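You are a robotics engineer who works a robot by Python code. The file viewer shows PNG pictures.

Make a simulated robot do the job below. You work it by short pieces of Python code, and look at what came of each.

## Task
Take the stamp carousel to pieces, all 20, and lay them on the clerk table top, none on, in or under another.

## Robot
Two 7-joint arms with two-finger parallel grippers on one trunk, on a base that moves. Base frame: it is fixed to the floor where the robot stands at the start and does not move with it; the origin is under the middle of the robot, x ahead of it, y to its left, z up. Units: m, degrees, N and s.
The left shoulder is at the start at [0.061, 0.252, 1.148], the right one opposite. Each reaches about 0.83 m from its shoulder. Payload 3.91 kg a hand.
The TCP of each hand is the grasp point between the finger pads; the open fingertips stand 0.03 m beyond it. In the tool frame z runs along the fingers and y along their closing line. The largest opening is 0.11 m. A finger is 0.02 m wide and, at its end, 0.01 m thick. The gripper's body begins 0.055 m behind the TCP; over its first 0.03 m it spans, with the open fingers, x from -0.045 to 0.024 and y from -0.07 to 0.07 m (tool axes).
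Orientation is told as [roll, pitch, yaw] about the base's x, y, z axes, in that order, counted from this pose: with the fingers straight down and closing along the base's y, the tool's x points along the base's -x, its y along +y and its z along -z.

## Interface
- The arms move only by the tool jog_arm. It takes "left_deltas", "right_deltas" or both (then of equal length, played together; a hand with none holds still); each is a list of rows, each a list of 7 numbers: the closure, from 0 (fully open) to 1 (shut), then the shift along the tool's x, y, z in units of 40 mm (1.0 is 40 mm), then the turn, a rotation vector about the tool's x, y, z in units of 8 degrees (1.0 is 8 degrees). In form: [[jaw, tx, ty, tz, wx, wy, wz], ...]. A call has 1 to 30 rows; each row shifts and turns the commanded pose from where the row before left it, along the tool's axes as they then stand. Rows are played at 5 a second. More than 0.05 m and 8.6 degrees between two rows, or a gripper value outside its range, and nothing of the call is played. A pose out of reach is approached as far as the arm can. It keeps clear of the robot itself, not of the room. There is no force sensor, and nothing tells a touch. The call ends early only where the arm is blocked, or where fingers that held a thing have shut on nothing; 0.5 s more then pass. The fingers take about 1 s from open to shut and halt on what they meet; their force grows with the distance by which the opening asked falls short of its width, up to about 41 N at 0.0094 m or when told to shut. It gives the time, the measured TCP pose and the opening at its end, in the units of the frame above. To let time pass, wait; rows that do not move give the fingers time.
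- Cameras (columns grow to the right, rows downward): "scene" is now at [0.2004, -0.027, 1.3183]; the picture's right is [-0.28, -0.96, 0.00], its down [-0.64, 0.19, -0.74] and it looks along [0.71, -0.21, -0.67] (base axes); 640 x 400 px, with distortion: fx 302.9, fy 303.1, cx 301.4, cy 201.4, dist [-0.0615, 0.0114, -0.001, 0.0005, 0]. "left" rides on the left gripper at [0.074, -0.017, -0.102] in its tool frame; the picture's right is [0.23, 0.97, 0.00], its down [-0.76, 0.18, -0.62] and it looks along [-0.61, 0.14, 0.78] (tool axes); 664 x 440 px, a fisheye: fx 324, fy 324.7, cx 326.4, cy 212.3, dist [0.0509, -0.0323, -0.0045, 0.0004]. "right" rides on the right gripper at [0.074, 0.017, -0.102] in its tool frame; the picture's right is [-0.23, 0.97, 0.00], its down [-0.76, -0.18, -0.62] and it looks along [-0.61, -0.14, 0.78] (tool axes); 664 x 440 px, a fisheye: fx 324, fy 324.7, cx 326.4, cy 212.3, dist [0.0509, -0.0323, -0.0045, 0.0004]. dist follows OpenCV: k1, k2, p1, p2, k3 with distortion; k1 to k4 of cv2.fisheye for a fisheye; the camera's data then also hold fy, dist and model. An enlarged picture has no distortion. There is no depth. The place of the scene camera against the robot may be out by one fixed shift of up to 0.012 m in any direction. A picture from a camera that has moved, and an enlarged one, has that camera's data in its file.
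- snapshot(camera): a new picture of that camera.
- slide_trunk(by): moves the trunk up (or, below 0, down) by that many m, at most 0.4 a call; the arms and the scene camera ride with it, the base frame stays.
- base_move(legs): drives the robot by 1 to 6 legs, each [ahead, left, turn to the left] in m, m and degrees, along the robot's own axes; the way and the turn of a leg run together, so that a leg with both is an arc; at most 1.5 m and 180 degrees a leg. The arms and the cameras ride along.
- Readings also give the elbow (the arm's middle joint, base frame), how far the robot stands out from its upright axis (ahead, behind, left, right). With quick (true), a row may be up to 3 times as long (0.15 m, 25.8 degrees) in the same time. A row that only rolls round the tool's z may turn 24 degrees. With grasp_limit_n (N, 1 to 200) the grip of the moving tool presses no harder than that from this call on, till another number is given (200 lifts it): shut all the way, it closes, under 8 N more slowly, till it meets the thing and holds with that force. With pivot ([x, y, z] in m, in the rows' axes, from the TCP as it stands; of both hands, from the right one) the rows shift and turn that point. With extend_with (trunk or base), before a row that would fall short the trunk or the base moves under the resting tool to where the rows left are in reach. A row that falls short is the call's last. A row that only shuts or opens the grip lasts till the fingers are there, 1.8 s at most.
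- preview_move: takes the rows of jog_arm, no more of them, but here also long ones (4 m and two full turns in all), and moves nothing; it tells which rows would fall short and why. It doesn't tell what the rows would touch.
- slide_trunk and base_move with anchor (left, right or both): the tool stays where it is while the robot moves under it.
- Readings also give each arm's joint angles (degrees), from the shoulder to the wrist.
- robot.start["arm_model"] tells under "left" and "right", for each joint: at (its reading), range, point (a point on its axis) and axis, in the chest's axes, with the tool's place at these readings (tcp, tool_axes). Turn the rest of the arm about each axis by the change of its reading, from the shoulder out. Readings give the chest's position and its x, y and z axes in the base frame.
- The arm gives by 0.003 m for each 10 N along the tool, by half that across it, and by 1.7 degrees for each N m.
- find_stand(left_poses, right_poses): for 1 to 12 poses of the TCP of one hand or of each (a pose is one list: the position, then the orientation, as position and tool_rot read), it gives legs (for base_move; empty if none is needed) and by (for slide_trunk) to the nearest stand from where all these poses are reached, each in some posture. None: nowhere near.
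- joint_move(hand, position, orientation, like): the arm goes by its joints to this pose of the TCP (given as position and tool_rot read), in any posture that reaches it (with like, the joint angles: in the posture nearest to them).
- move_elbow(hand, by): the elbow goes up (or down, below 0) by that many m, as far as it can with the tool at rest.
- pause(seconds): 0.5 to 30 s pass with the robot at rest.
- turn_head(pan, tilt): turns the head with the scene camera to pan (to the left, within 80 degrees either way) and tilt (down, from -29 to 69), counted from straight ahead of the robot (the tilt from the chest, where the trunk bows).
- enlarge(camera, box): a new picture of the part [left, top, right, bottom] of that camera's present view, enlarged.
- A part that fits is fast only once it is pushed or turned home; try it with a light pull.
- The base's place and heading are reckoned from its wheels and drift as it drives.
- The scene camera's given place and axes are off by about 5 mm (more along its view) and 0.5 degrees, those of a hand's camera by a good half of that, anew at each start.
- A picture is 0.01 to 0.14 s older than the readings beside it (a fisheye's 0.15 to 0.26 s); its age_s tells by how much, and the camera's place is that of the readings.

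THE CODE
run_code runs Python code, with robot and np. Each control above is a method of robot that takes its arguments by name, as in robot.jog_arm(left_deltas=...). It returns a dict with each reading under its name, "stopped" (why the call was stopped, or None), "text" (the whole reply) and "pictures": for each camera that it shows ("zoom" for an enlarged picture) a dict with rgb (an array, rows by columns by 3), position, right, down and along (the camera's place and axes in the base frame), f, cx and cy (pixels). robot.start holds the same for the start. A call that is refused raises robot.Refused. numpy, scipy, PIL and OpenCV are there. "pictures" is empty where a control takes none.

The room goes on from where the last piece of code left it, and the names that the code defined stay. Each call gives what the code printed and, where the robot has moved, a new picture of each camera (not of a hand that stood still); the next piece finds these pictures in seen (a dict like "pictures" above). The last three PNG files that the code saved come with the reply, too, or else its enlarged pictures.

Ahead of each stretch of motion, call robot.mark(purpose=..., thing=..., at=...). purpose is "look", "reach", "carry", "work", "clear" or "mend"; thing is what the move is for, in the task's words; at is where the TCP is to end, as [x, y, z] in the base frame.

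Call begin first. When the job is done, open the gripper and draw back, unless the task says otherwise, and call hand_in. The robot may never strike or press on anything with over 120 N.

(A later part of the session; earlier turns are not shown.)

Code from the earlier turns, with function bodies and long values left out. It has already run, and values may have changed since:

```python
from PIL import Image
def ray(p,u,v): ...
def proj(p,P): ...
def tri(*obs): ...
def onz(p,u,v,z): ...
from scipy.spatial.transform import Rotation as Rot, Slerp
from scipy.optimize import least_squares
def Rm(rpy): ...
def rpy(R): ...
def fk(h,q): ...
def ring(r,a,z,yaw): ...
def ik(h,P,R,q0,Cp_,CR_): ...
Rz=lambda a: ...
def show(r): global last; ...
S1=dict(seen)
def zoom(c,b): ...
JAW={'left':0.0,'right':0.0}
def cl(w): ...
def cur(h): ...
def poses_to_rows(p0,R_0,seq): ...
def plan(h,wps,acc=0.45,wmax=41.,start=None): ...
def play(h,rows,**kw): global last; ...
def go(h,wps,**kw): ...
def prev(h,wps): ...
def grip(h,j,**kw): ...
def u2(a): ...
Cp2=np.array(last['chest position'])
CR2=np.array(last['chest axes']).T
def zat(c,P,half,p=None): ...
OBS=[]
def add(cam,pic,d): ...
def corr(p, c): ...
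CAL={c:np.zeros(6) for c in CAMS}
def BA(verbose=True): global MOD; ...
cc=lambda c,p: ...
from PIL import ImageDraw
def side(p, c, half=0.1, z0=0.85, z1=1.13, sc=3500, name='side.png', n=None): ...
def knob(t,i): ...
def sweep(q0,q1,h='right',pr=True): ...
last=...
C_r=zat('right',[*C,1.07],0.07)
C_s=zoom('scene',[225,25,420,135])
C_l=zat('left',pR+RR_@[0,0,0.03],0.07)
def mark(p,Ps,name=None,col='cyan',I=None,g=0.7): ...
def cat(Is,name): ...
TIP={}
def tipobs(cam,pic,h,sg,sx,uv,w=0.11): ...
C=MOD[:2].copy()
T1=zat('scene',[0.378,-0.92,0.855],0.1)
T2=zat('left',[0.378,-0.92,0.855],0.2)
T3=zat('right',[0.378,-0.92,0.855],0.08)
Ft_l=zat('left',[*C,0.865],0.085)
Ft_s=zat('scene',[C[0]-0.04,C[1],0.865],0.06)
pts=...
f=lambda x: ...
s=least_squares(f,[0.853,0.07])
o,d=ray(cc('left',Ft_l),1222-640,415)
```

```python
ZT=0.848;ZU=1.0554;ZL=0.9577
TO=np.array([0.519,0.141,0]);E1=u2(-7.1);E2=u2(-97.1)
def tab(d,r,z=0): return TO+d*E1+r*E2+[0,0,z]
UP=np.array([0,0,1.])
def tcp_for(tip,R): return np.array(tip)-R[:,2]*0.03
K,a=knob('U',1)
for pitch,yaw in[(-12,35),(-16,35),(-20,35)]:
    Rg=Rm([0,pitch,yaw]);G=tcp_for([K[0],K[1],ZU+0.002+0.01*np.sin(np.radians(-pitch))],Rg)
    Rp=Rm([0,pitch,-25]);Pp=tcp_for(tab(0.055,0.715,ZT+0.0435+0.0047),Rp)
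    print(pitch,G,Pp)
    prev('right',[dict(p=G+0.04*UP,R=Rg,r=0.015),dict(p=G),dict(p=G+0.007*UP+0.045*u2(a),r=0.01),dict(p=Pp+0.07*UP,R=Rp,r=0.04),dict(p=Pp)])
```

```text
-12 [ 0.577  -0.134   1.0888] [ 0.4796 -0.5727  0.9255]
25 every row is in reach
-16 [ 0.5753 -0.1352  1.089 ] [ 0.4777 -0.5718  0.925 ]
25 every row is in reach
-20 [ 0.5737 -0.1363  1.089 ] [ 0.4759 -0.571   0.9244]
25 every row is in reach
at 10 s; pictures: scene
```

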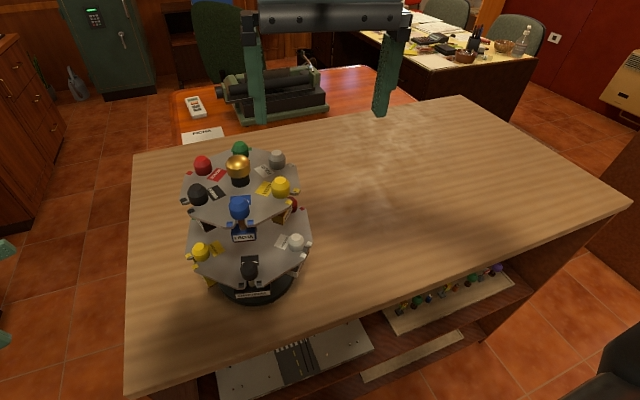

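```python
Rg=Rm([0,-13,36]);G=tcp_for([K[0],K[1],ZU+0.005],Rg)
JO=cl(0.044)
robot.mark(purpose='reach',thing='stamp VISTO',at=list(G))
r=go('right',[dict(p=G+0.042*UP,R=Rg,j=JO,r=0.015),dict(p=G,v=0.07)])
print(G)
def views(P,half=0.04,cams=('scene','left','right'),pts=None,name='v.png',g=0.7):
    global VW
    VW={};Is=[]
    for c in cams:
        z=cc(c,zat(c,P,half));VW[c]=z;Is.append(mark(z,pts if pts is not None else [P],g=g))
    cat(Is,name)
def tips(h='right'):
    p_,R_=cur(h);w=last[h+'_grip_width'];return [p_+R_@[sx*.01,sg*w/2,0.03] for sx in(-1,1) for sg in(-1,1)]
views(K-0.012*UP,pts=tips()+[K])
```

```text
right 11 rows t 12.2 [0.5757, -0.1349, 1.0881] [0.1, -13.0, 35.8] w 0.0438 [-35.4, 142.3, 77.5, 111.7, -73.5, 75.8, -149.7]
[ 0.5766 -0.1344  1.0896]
at 12 s; pictures: scene, right, v.png
```

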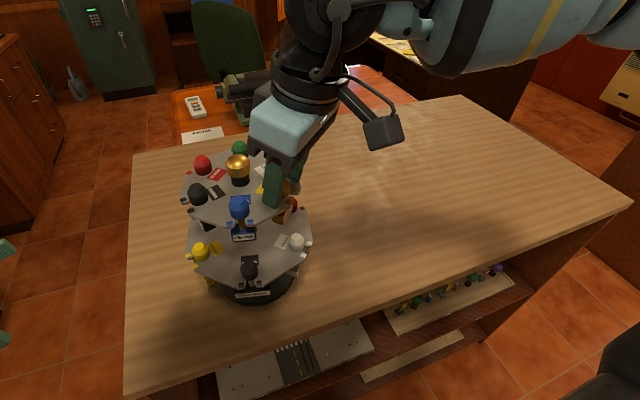

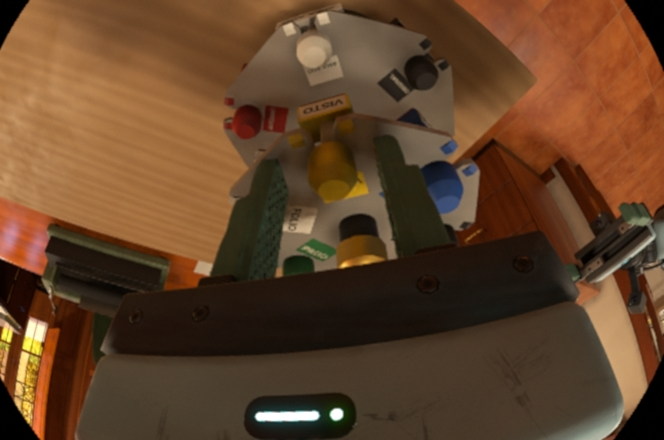

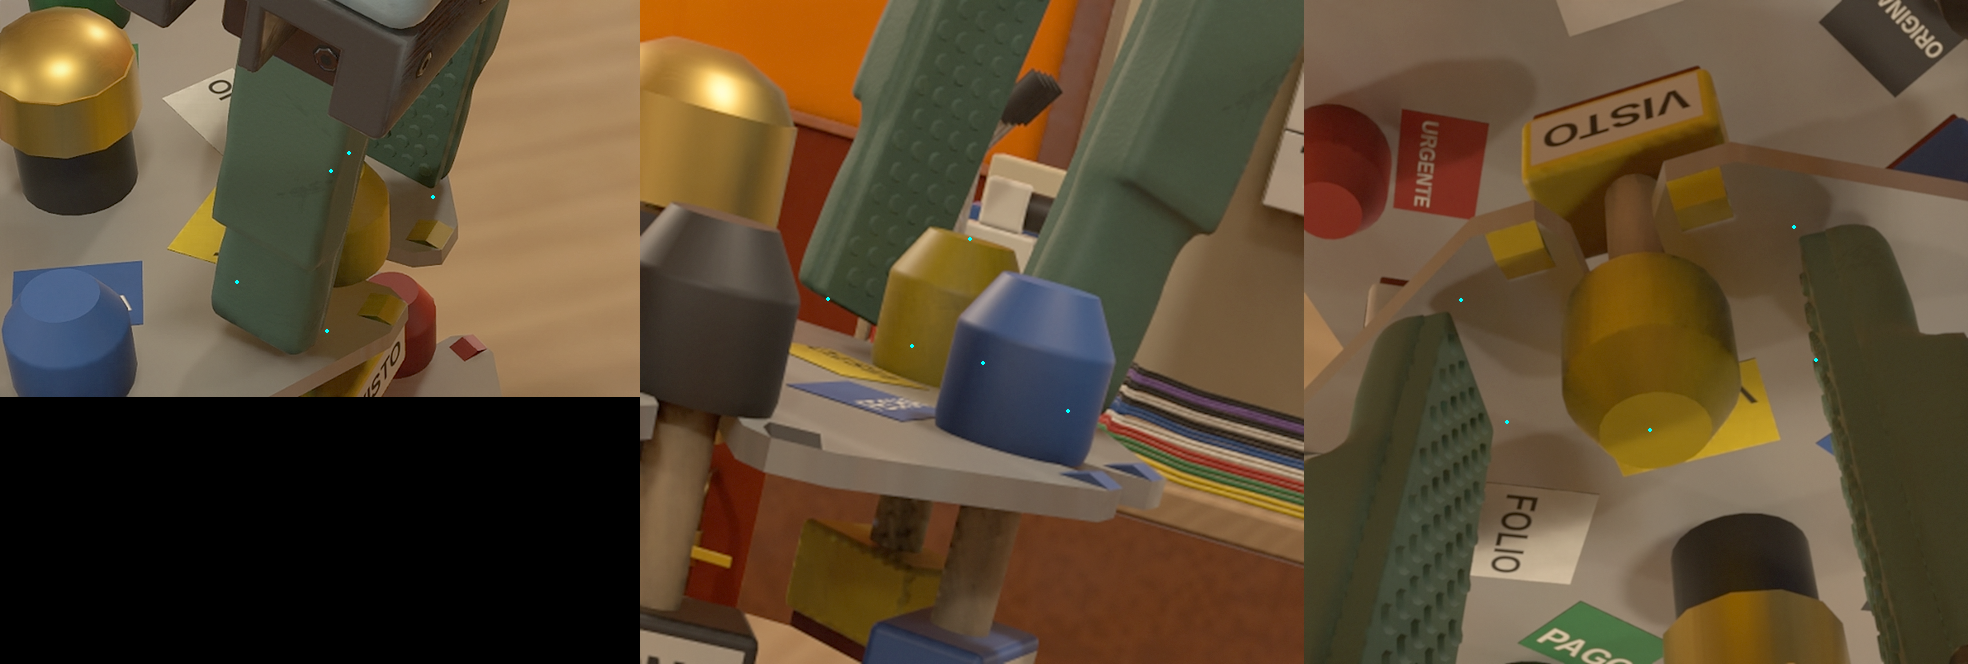

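```python
def raw(c,z):  # undo the correction
    M=np.stack([z['right'],z['down'],z['along']],1)@Rot.from_rotvec(CAL[c][3:]).as_matrix().T
    q=dict(z);q['position']=z['position']-M@CAL[c][:3];q['right'],q['down'],q['along']=M.T;return q
V1={c:raw(c,z) for c,z in VW.items()};V1pose=cur('right')
r=grip('right',1.0,grasp_limit_n=15)
assert 0.017<r['right_grip_width']<0.025
p0,_=cur('right')
Rp=Rm([0,-13,-25]);Pp=tcp_for(tab(0.058,0.715,ZT+0.0435+0.0045),Rp)
robot.mark(purpose='carry',thing='stamp VISTO',at=list(Pp))
r=go('right',[dict(p=p0+0.009*UP,v=0.04,r=0.004),dict(p=p0+0.010*UP+0.05*u2(a),v=0.08,r=0.015),dict(p=Pp+0.085*UP,R=Rp,r=0.05),dict(p=Pp+0.010*UP,v=0.1)])
p_,R_=cur('right');Kt=p_+R_[:,2]*0.03
views(Kt-0.025*UP,0.05,pts=tips()+[[Kt[0],Kt[1],ZT]])
```

```text
right 1 rows t 14.3 [0.5759, -0.1348, 1.088] [0.1, -13.0, 35.8] w 0.0211 [-35.4, 142.3, 77.5, 111.7, -73.5, 75.8, -149.7]
right 19 rows t 18.6 [0.4827, -0.5721, 0.9352] [0.0, -13.0, -24.7] w 0.0211 [-33.8, 86.6, 56.1, 104.5, -99.4, 76.0, -148.2]
at 19 s; pictures: scene, right, v.png
```

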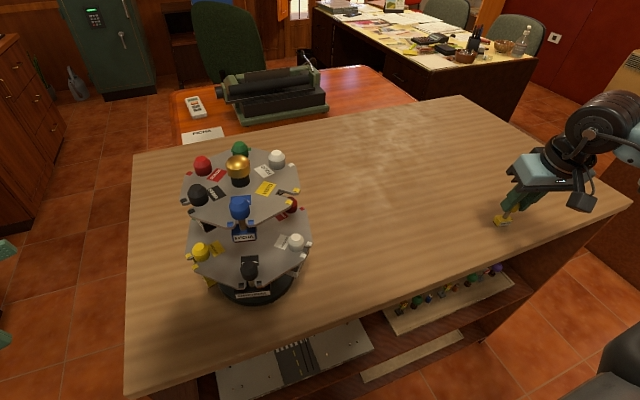

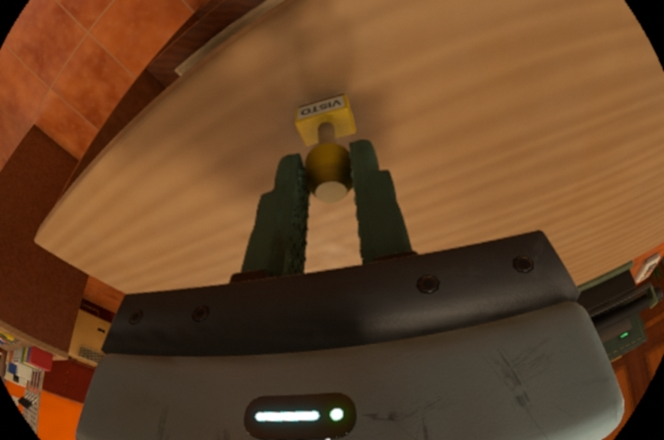

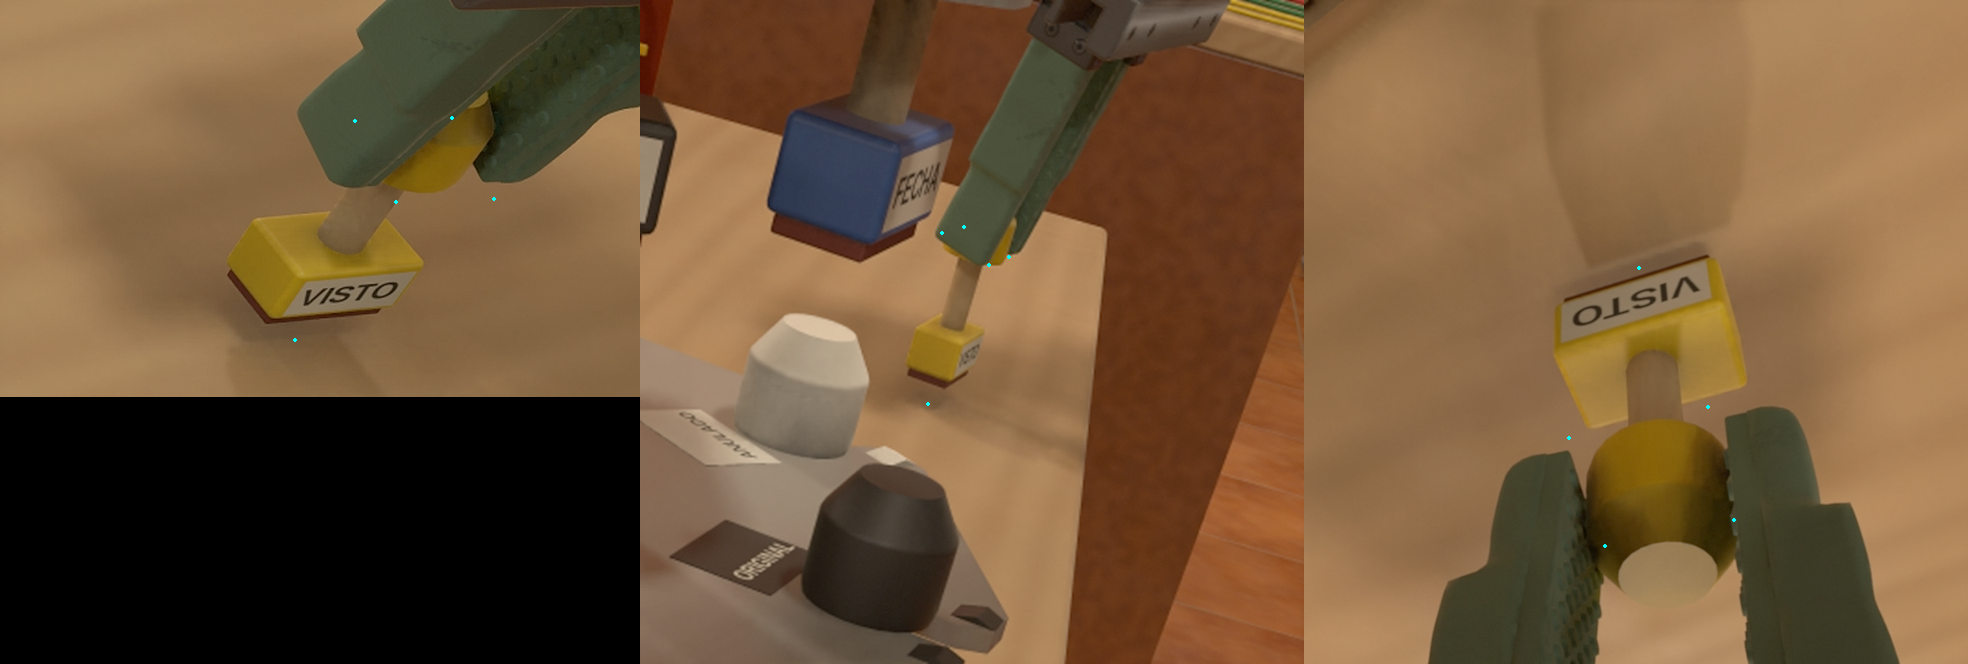

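```python
V2={c:raw(c,z) for c,z in VW.items()};V2pose=cur('right')
p0,_=cur('right')
r=go('right',[dict(p=p0-0.0115*UP,v=0.03)])
p_,R_=cur('right');Kt=p_+R_[:,2]*0.03
views(Kt-0.025*UP,0.05,pts=tips()+[[Kt[0],Kt[1],ZT]])
```

```text
right 3 rows t 19.4 [0.4835, -0.5717, 0.9266] [-0.2, -13.2, -24.7] w 0.0211 [-34.4, 86.9, 55.0, 104.2, -99.7, 74.2, -148.0]
at 19 s; pictures: scene, right, v.png
```

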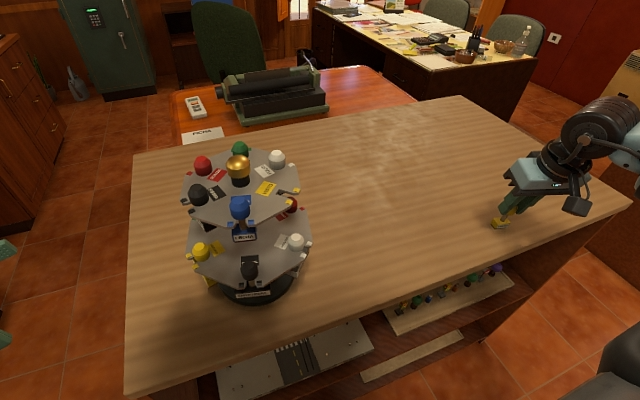

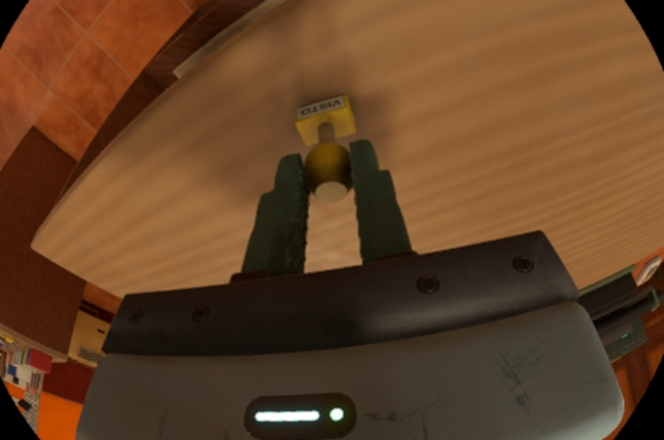

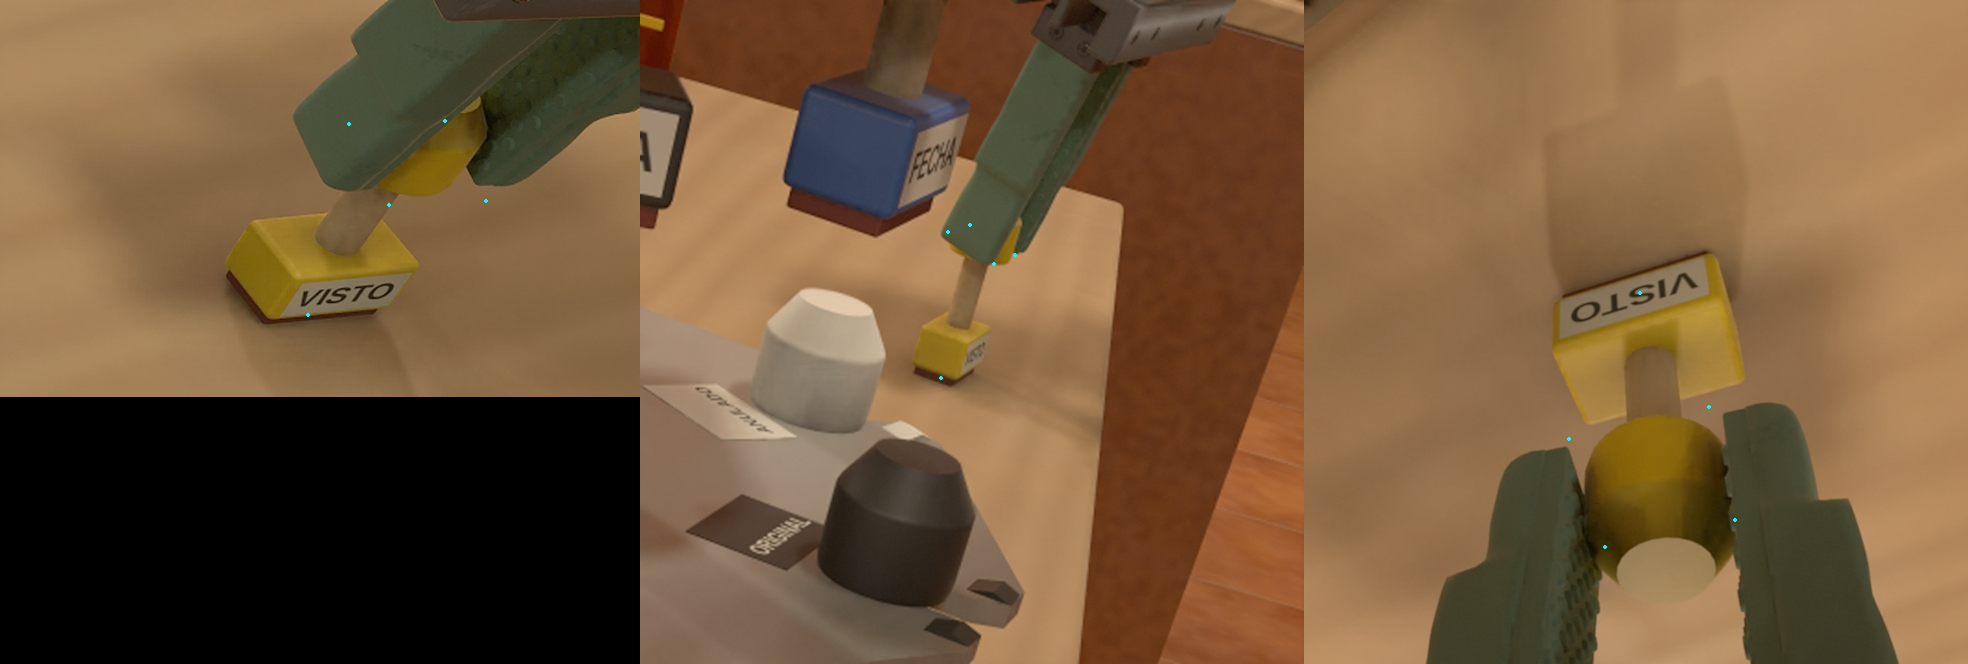

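```python
ZT=0.8505
p0,R_=cur('right')
robot.mark(purpose='clear',thing='stamp VISTO',at=list(p0+0.07*UP))
JAW['right']=JO
rows=[[JO,0,0,0,0,0,0]]+plan('right',[dict(p=p0+0.035*UP,v=0.12,r=0.015),dict(p=p0+[0,0.025,0.08])])[0]
r=play('right',rows);print(p0+[0,0.025,0.08])
q0=np.array(last['right_joint angles'])
K,a=knob('U',2)
for P,yaw in (([K[0],K[1],1.17],-80),([0.6,-0.27,1.13],-70),([0.56,-0.38,1.09],-55),([0.52,-0.47,1.05],-40)):
  for seed in ([125,40,-80,92,-75,105,-70.],[140,40,-95,92,-65,95,-70.]):
    qq,e,el=ik('right',P,Rm([0,0,yaw]),np.array(seed),Cp2,CR2)
    print(P,np.round(qq),round(e,2),np.round(sweep(q0,qq,pr=False),3))
```

```text
right 6 rows t 21.2 [0.4832, -0.5483, 1.0041] [-0.1, -13.2, -24.7] w 0.0435 [-26.7, 87.3, 60.9, 108.7, -96.5, 87.9, -144.9]
[ 0.4835 -0.5467  1.0066]
[np.float64(0.6368382847657983), np.float64(-0.15043114430905166), 1.17] [135.  24. -82.  79. -75. 109. -47.] 0.0 [ 0.124  0.077 37.366]
[np.float64(0.6368382847657983), np.float64(-0.15043114430905166), 1.17] [145.  24. -98.  79. -65.  99. -51.] 0.0 [ 0.13   0.077 41.185]
[0.6, -0.27, 1.13] [130.  45. -80.  95. -78. 109. -63.] 0.0 [ 0.087  0.047 25.543]
[0.6, -0.27, 1.13] [143.  45. -99.  95. -70.  99. -66.] 0.0 [ 0.098  0.05  28.826]
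[0.56, -0.38, 1.09] [125.  62. -80. 101. -82. 107. -90.] 0.0 [ 0.058  0.027 15.156]
[0.56, -0.38, 1.09] [140.  63. -99. 101. -76. 100. -92.] 0.0 [ 0.072  0.032 17.503]
[0.52, -0.47, 1.05] [ 122.   76.  -82.  102.  -85.  104. -119.] 0.0 [ 0.035  0.015 13.095]
[0.52, -0.47, 1.05] [ 138.   76. -100.  102.  -82.  100. -119.] 0.0 [ 0.045  0.021 13.095]
at 21 s; pictures: scene, right
```

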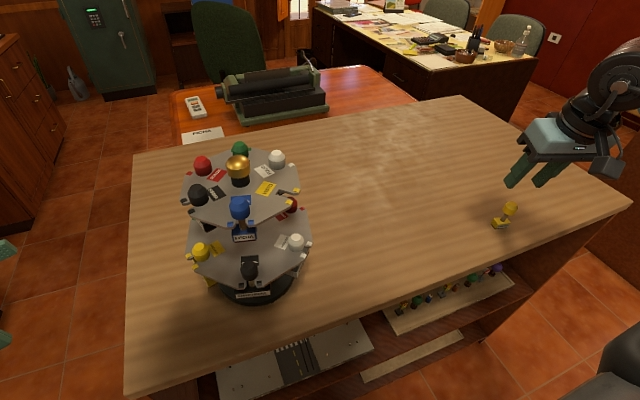

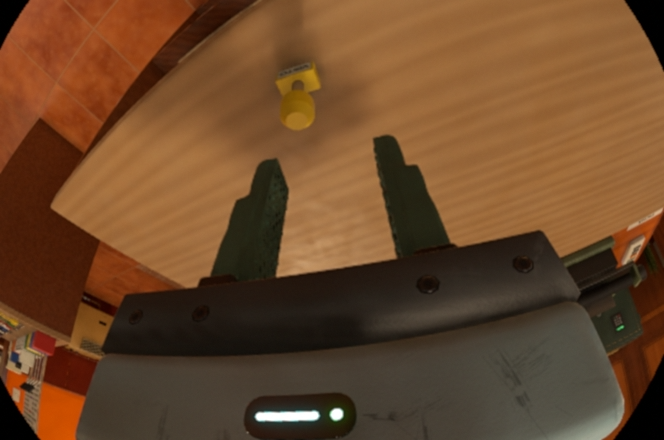

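```python
P=[0.56,-0.38,1.09];qq,e,el=ik('right',P,Rm([0,0,-55]),np.array([128,50,-85,92,-75,105,-80.]),Cp2,CR2)
robot.mark(purpose='reach',thing='stamp FOLIO',at=[K[0],K[1],1.087])
try:
    r=robot.joint_move(hand='right',position=P,orientation=[0,0,-55],like=[float(x) for x in qq]);last=r;print(r['text'])
except robot.Refused as ex: print('refused',ex)
def allk(): return [knob(t,i)[0] for t in 'UL' for i in range(6)]
views([*C,1.05],0.07,cams=('scene','left'),pts=allk())
```

```text
time: 27.8
left_position: [0.594, 0.2052, 1.039]
left_tool_rot: [178.3, 83.3, -86.6]
left_grip_width: 0.1099
left_joint angles: [78.0, 73.9, -69.3, 112.0, 5.7, 45.0, -112.4]
left_elbow: [0.3401, 0.5791, 1.0846]
right_position: [0.5607, -0.3809, 1.0908]
right_tool_rot: [0.3, 0.0, -54.9]
right_grip_width: 0.0435
right_joint angles: [128.5, 63.0, -83.6, 101.3, -80.5, 105.8, -90.9]
right_elbow: [0.2971, -0.5229, 1.1901]
trunk travel left (down, up): [-0.41, 0.104]
robot x, y, heading: [0.1172, 0.0312, -6.0]
stands out: [0.536, 0.287, 0.635, 0.604]
chest position: [0.1631, 0.0303, 1.1562]
chest axes: [[0.8962, -0.0901, -0.4344], [0.1, 0.995, 0.0], [0.4323, -0.0434, 0.9007]]
head pan, tilt: [-22.0, 44.1]
at 28 s; pictures: scene, right, v.png
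```

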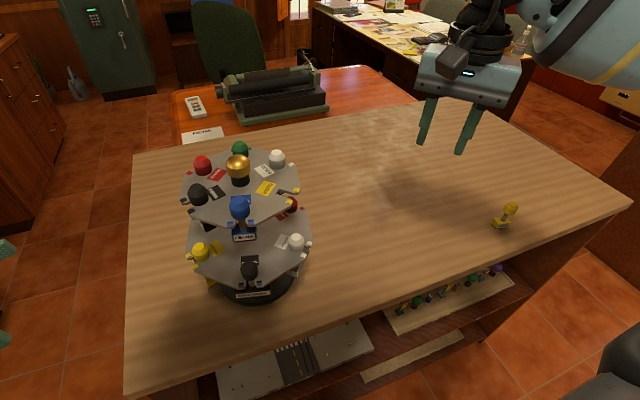

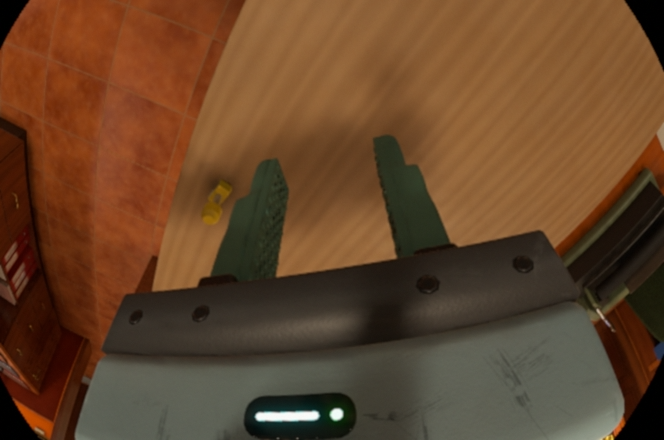

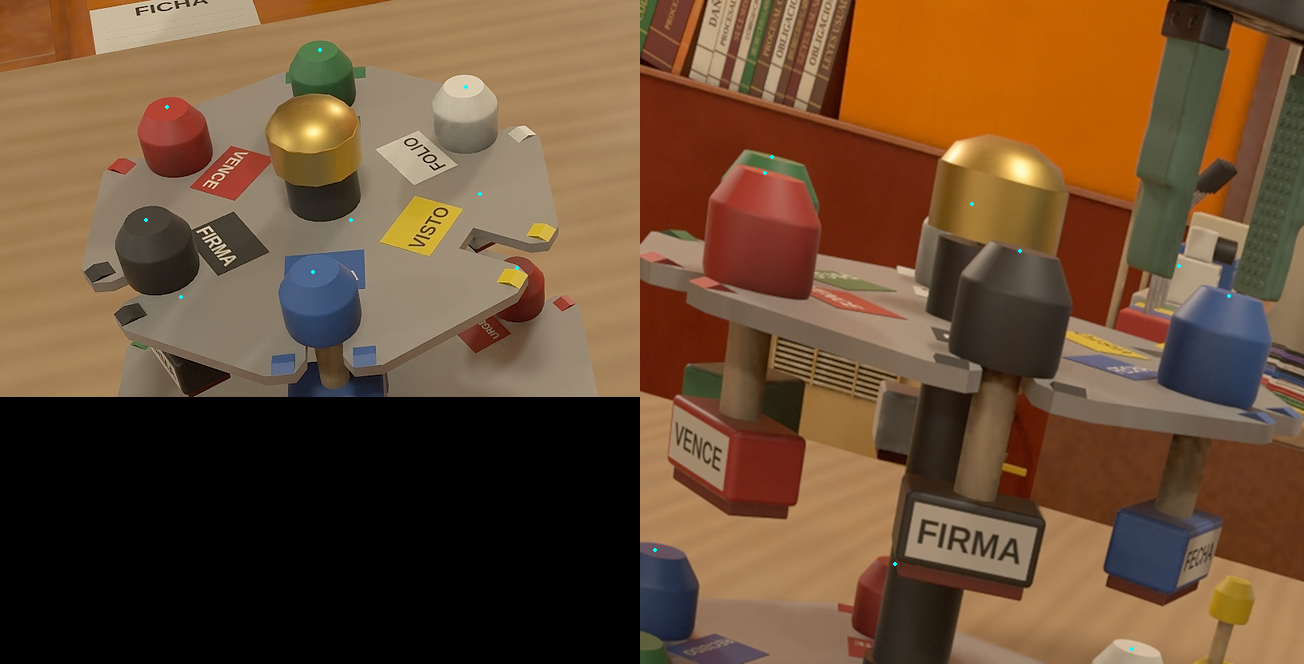

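```python
CMD={'right':(np.array([0.5603,-0.3804,1.0904]),Rm([0.1,0,-55])),'left':cur('left')}
def go(h,wps,pre=(),**kw):
    if pre: JAW[h]=pre[-1][0]
    rows,seq=plan(h,wps,start=CMD[h])
    try: r=play(h,list(pre)+rows,**kw)
    except RuntimeError:
        CMD[h]=cur(h);raise
    CMD[h]=(seq[-1][0],seq[-1][1]);p_,R_=cur(h)
    print('   err mm',np.round((p_-CMD[h][0])*1000,1),'deg',np.round(np.degrees(Rot.from_matrix(R_@CMD[h][1].T).as_rotvec()),1))
    return r
def sync(h,k=0.4):
    p_,R_=cur(h);p,R=CMD[h];CMD[h]=(p+k*(p_-p),Rot.from_rotvec(k*Rot.from_matrix(R_@R.T).as_rotvec()).as_matrix()@R)
def check(h,wps):
    R=CMD[h][1];seq=[]
    full=plan(h,wps,start=CMD[h])[1];idx=np.unique(np.round(np.linspace(0,len(full)-1,min(30,len(full)))).astype(int))
    t=robot.preview_move(**{h+'_deltas':poses_to_rows(*CMD[h],[full[i] for i in idx])})['text']
    if 'every row is in reach' not in t: raise RuntimeError(t)
def stamp_plan(t,i,yaw,slot,pyaw,over=None,zin=None):
    K,a=knob(t,i);zp=ZU if t=='U' else ZL
    Rg=Rm([0,0,yaw]);Rp=Rm([0,0,pyaw]);G=np.array([K[0],K[1],zp+0.0315])
    p0=CMD['right'][0];zin=zin or G[2]+0.045
    w1=[]
    d=G[:2]-p0[:2];D=np.linalg.norm(d)
    # be at height before coming within 0.15 m of the axis
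    ts=[x for x in np.linspace(0,1,100) if np.linalg.norm(p0[:2]+x*d-C)<0.13]
    if p0[2]<0.985: w1.append(dict(p=[p0[0],p0[1],p0[2]+0.018],R=CMD['right'][1],r=0.017))
    w1+=[dict(p=[*(p0[:2]+ts[0]*d),zin],R=None,r=0.05),dict(p=[G[0],G[1],zin],R=Rg,j=JO,r=zin-G[2]-0.025),dict(p=G,v=0.09)]
    Pp=tab(*slot,ZT+0.0435+0.0315-0.0007)
    O=G+0.009*UP+0.043*u2(a)
    w2=[dict(p=G+0.008*UP,v=0.05,r=0.004),dict(p=O,R=Rg,v=0.09,r=0.008 if over else 0.014)]
    for x in (over or []): w2.append(dict(p=x(O,Pp) if callable(x) else x,R=None,r=0.045))
    w2+=[dict(p=Pp+0.10*UP,R=Rp,r=0.035),dict(p=Pp+0.012*UP,v=0.16),dict(p=Pp,v=0.035)]
    return w1,w2,G,Pp
def do_reach(name,pl):
    check('right',pl[0]+pl[1])
    robot.mark(purpose='reach',thing=name,at=[float(x) for x in pl[2]]);go('right',pl[0]);sync('right')
def do_carry(name,pl):
    r=grip('right',1.0,grasp_limit_n=15)
    assert 0.0195<r['right_grip_width']<0.024
    robot.mark(purpose='carry',thing=name,at=[float(x) for x in pl[3]]);r=go('right',pl[1])
    assert 0.0195<r['right_grip_width']<0.024
def do_clear(name,up=0.035,j=None):
    p=CMD['right'][0]+up*UP
    robot.mark(purpose='clear',thing=name,at=[float(x) for x in p]);go('right',[dict(p=p,v=0.15)],pre=[[JO if j is None else j,0,0,0,0,0,0]]);sync('right')
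def stamp(name,*a,**k):
    pl=stamp_plan(*a,**k);do_reach(name,pl)
    K=knob(a[0],a[1])[0];I1=mark(cc('right',zat('right',K-0.012*UP,0.04)),[K])
    do_carry(name,pl);do_clear(name)
    zc=1.05 if a[0]=='U' else 0.96
    cat([I1]+[mark(cc(c,zat(c,[*C,zc],0.075 if a[0]=='U' else 0.095)),allk()) for c in('scene','left')],'v.png')
stamp('stamp FOLIO','U',2,-80,(0.128,0.785),-80)
```

```text
right 11 rows t 30.4 [0.6367, -0.15, 1.0856] [-0.1, -0.2, -80.1] w 0.0436 [130.1, 28.0, -89.0, 87.9, -77.5, 98.3, -44.7]
   err mm [-0.1  0.4 -1.3] deg [-0.2  0.1 -0.1]
right 1 rows t 32.9 [0.6365, -0.15, 1.0857] [-0.1, -0.1, -80.1] w 0.0218 [130.1, 28.0, -88.9, 88.0, -77.5, 98.3, -44.6]
right 20 rows t 37.3 [0.5488, -0.6548, 0.9242] [-0.1, -0.2, -80.1] w 0.0218 [115.0, 70.5, -95.7, 59.8, -87.1, 84.4, -116.4]
   err mm [-0.2 -1.  -0.6] deg [-0.2  0.1 -0.1]
right 4 rows t 38.8 [0.5493, -0.6551, 0.9595] [0.0, -0.2, -80.1] w 0.0438 [118.6, 70.8, -94.0, 60.3, -88.6, 89.3, -116.1]
   err mm [ 0.3 -1.3 -0.3] deg [-0.2 -0.  -0.1]
at 39 s; pictures: scene, right, v.png
```

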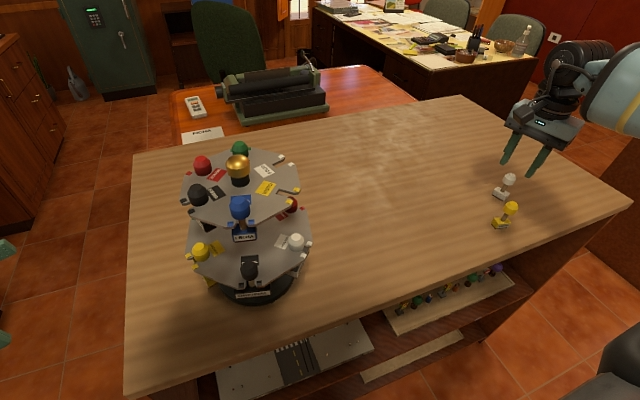

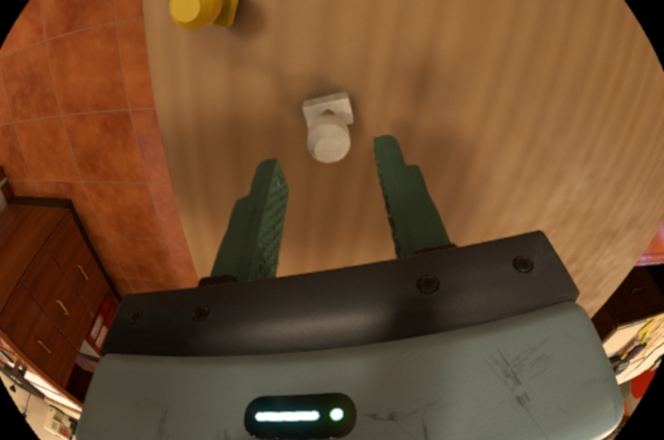

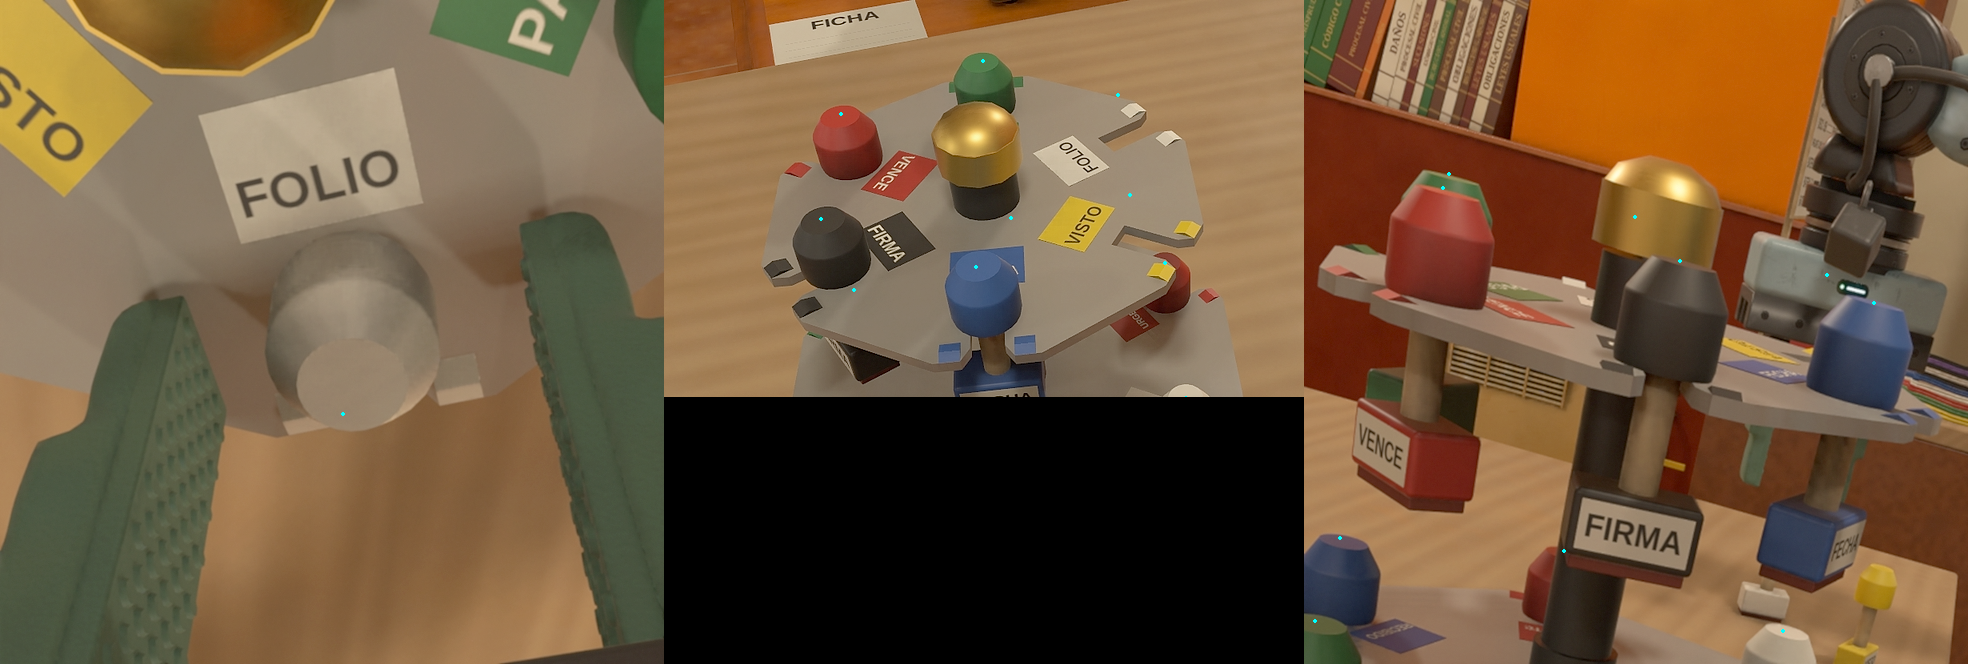

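```python
GV=[]
def stamp(name,*a,**k):
    pl=stamp_plan(*a,**k);do_reach(name,pl)
    K=knob(a[0],a[1])[0];z=zat('right',K-0.012*UP,0.04);zl=zat('left',K-0.012*UP,0.045);GV.append((name,z,zl,cur('right')))
    cat([mark(cc('right',z),[K]+tips()),mark(cc('left',zl),[K]+tips())],'g.png')
    do_carry(name,pl);do_clear(name)
    zc=1.05 if a[0]=='U' else 0.96
    cat([mark(cc(c,zat(c,[*C,zc],0.075 if a[0]=='U' else 0.095)),allk()) for c in('scene','left')],'v.png')
MOD[2]=0.0575
stamp('green stamp of the upper tier','U',3,-20,(0.128,0.715),-35,over=[lambda O,P:[O[0]-0.02,-0.27,O[2]]])
```

```text
right 19 rows t 43.0 [0.6797, -0.1126, 1.0868] [0.2, 0.2, -20.0] w 0.0438 [129.4, 17.9, -88.5, 72.9, -78.9, 99.0, -109.7]
   err mm [-1.1  0.1 -0.1] deg [ 0.3  0.1 -0. ]
right 1 rows t 45.3 [0.6794, -0.1125, 1.0868] [0.3, 0.2, -20.0] w 0.0219 [129.4, 18.0, -88.5, 73.0, -79.0, 98.9, -109.6]
right 21 rows t 49.9 [0.5577, -0.5837, 0.9263] [-0.1, 0.0, -35.0] w 0.0219 [114.2, 72.5, -93.9, 76.2, -89.3, 85.0, -147.1]
   err mm [0.1 0.6 1.5] deg [-0.1  0.1 -0. ]
right 4 rows t 51.4 [0.5579, -0.5856, 0.9604] [-0.2, 0.0, -35.0] w 0.044 [121.0, 72.6, -96.5, 76.3, -88.3, 89.0, -147.2]
   err mm [ 0.3 -1.3  0.6] deg [-0.2  0.1 -0. ]
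at 51 s; pictures: scene, right, g.png, v.png
```

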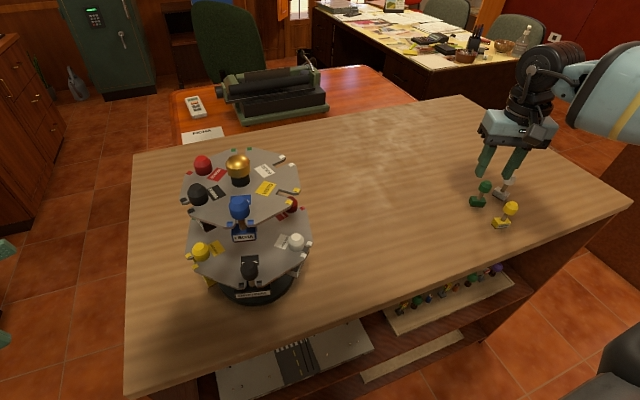

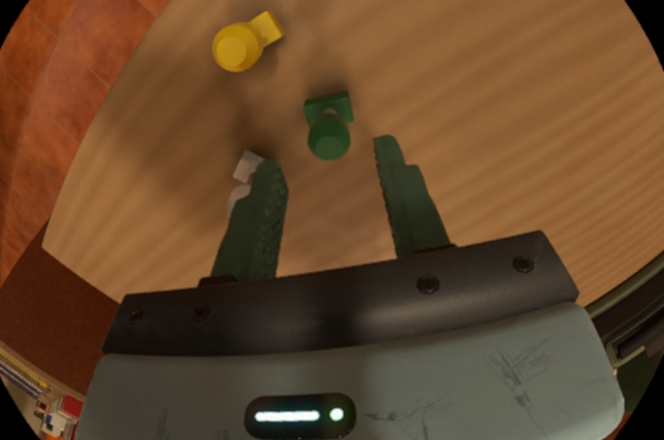

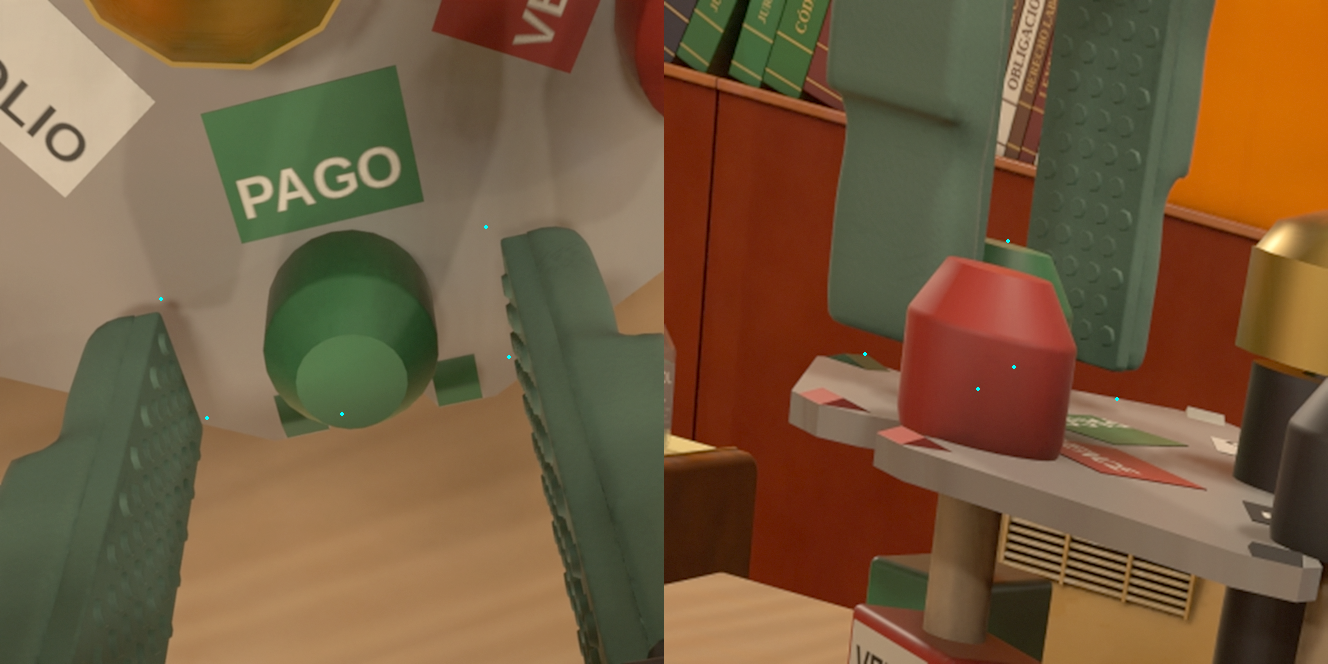

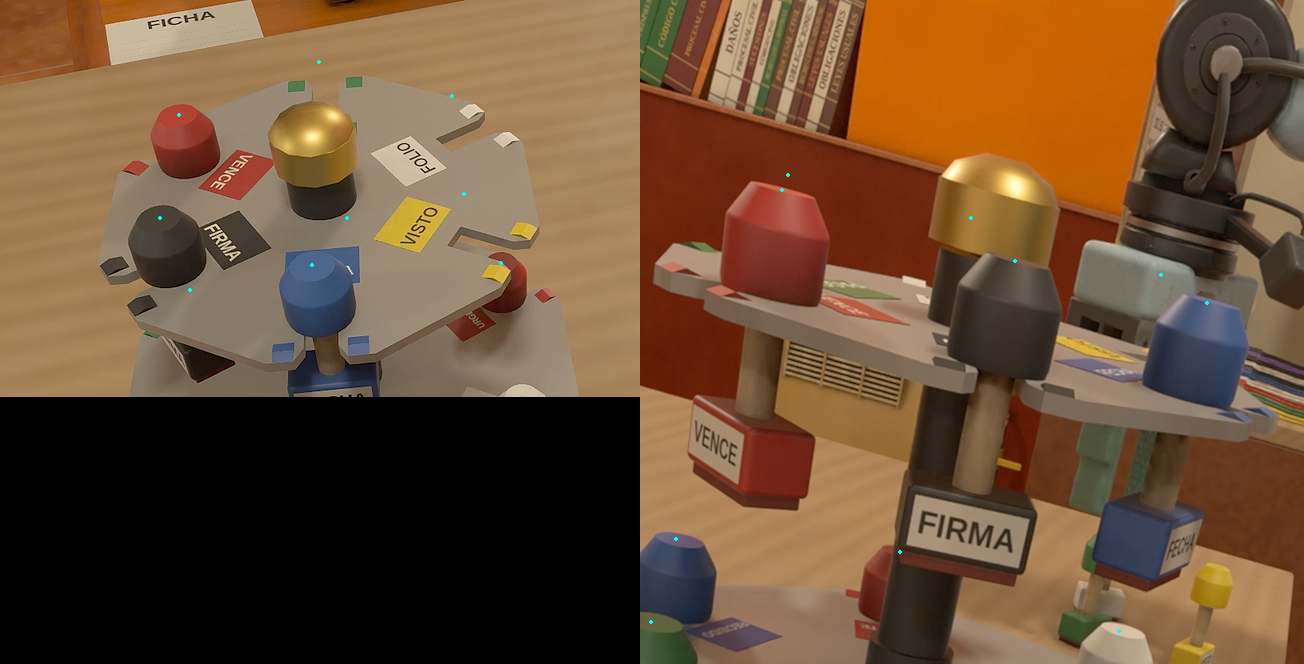

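```python
MOD[2]=0.0578
stamp('stamp FECHA','U',0,-20,(0.058,0.785),-55,over=[lambda O,P:[O[0]-0.01,-0.25,O[2]]])
```

```text
right 18 rows t 55.4 [0.5723, -0.0729, 1.0871] [-0.1, 0.0, -20.2] w 0.044 [132.4, 22.6, -88.1, 99.3, -73.5, 95.6, -87.9]
   err mm [-0.2  0.3  0.2] deg [-0.1  0.  -0.2]
right 1 rows t 57.5 [0.5724, -0.0728, 1.087] [-0.1, 0.0, -20.3] w 0.0217 [132.4, 22.6, -88.1, 99.3, -73.5, 95.5, -87.9]
right 23 rows t 62.5 [0.48, -0.6457, 0.9256] [0.0, 0.3, -54.9] w 0.0217 [112.9, 84.1, -92.7, 78.2, -88.9, 84.9, -136.7]
   err mm [ 0.5 -0.6  0.8] deg [0.2 0.2 0.1]
right 4 rows t 63.9 [0.4809, -0.6455, 0.9605] [0.0, 0.3, -54.9] w 0.0438 [115.6, 84.4, -89.5, 78.6, -89.8, 90.6, -136.5]
   err mm [ 1.4 -0.4  0.7] deg [0.2 0.2 0.1]
at 64 s; pictures: scene, right, g.png, v.png
```

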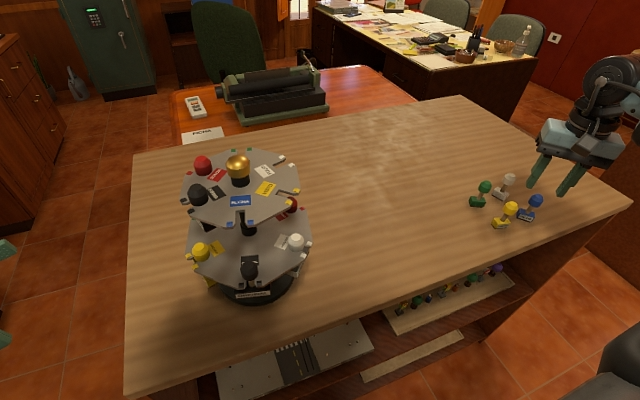

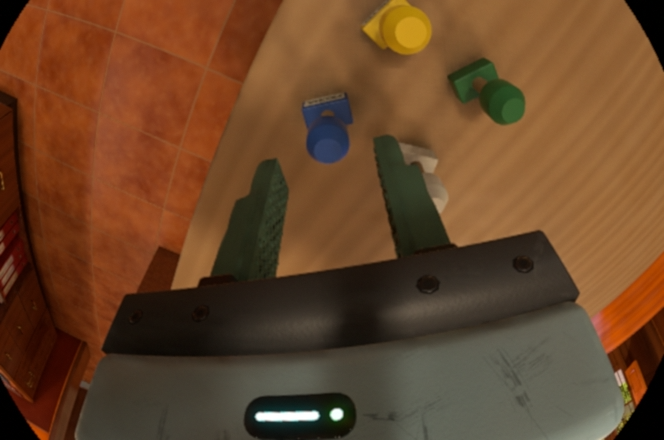

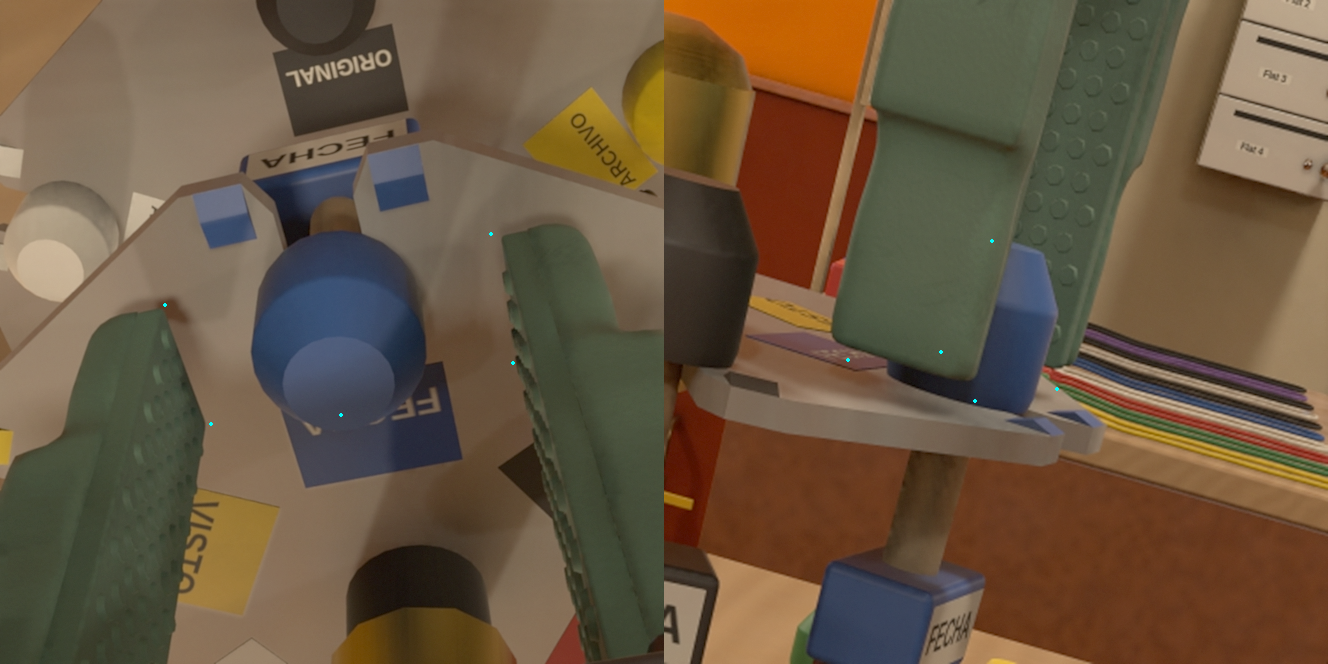

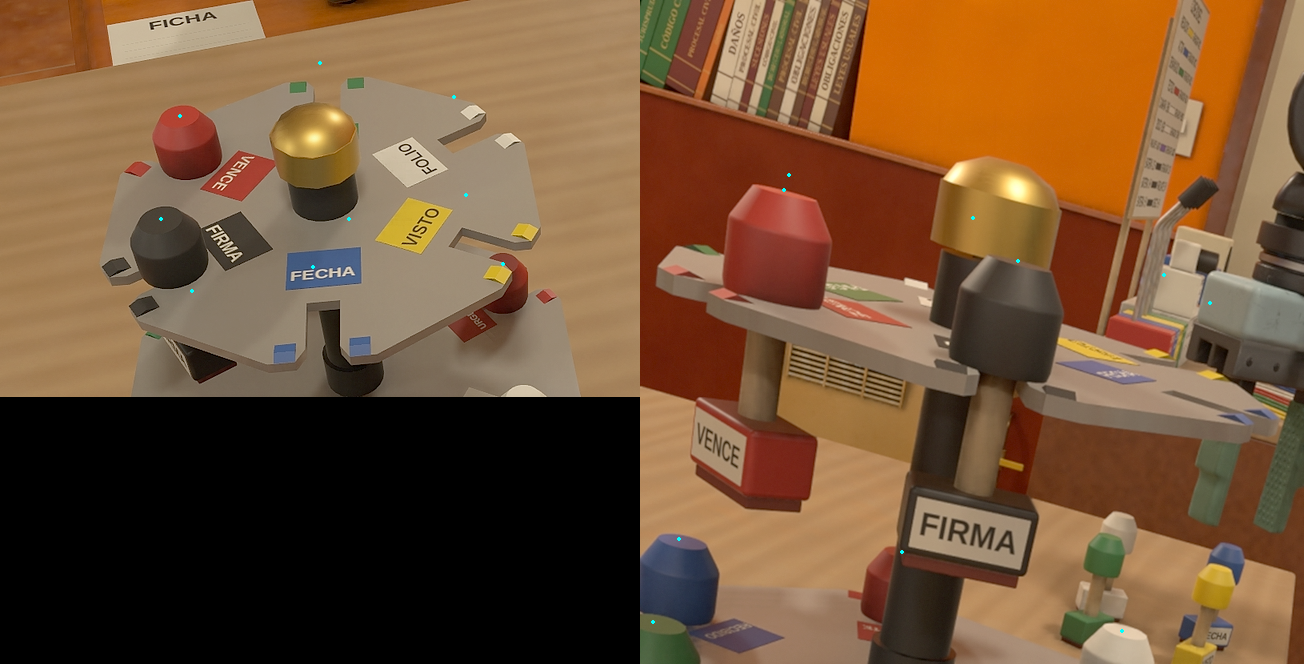

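```python
stamp('stamp FIRMA','U',5,-80,(0.058,0.645),-80,zin=1.145,over=[lambda O,P:[O[0],O[1]+0.004,1.187],[0.575,-0.19,1.18]])
```

```text
right 21 rows t 68.4 [0.6155, -0.034, 1.0864] [0.2, 0.0, -80.0] w 0.0438 [134.2, 13.6, -93.0, 85.2, -72.4, 92.8, -34.2]
   err mm [-1.3  2.1 -0.5] deg [ 0.  -0.2 -0. ]
right 1 rows t 70.7 [0.6156, -0.034, 1.0864] [0.2, 0.0, -80.0] w 0.0215 [134.2, 13.6, -93.0, 85.2, -72.4, 92.8, -34.2]
right 25 rows t 76.1 [0.4961, -0.5063, 0.924] [0.1, 0.2, -79.9] w 0.0215 [119.5, 83.0, -100.2, 103.2, -90.9, 83.7, -85.5]
   err mm [-0.7 -0.1 -0.8] deg [ 0.2 -0.1  0.1]
right 4 rows t 77.9 [0.4983, -0.5068, 0.9599] [0.1, 0.2, -79.9] w 0.0437 [121.9, 83.1, -96.9, 103.3, -89.3, 89.2, -85.6]
   err mm [ 1.5 -0.6  0.1] deg [ 0.2 -0.1  0.1]
at 78 s; pictures: scene, right, g.png, v.png
```

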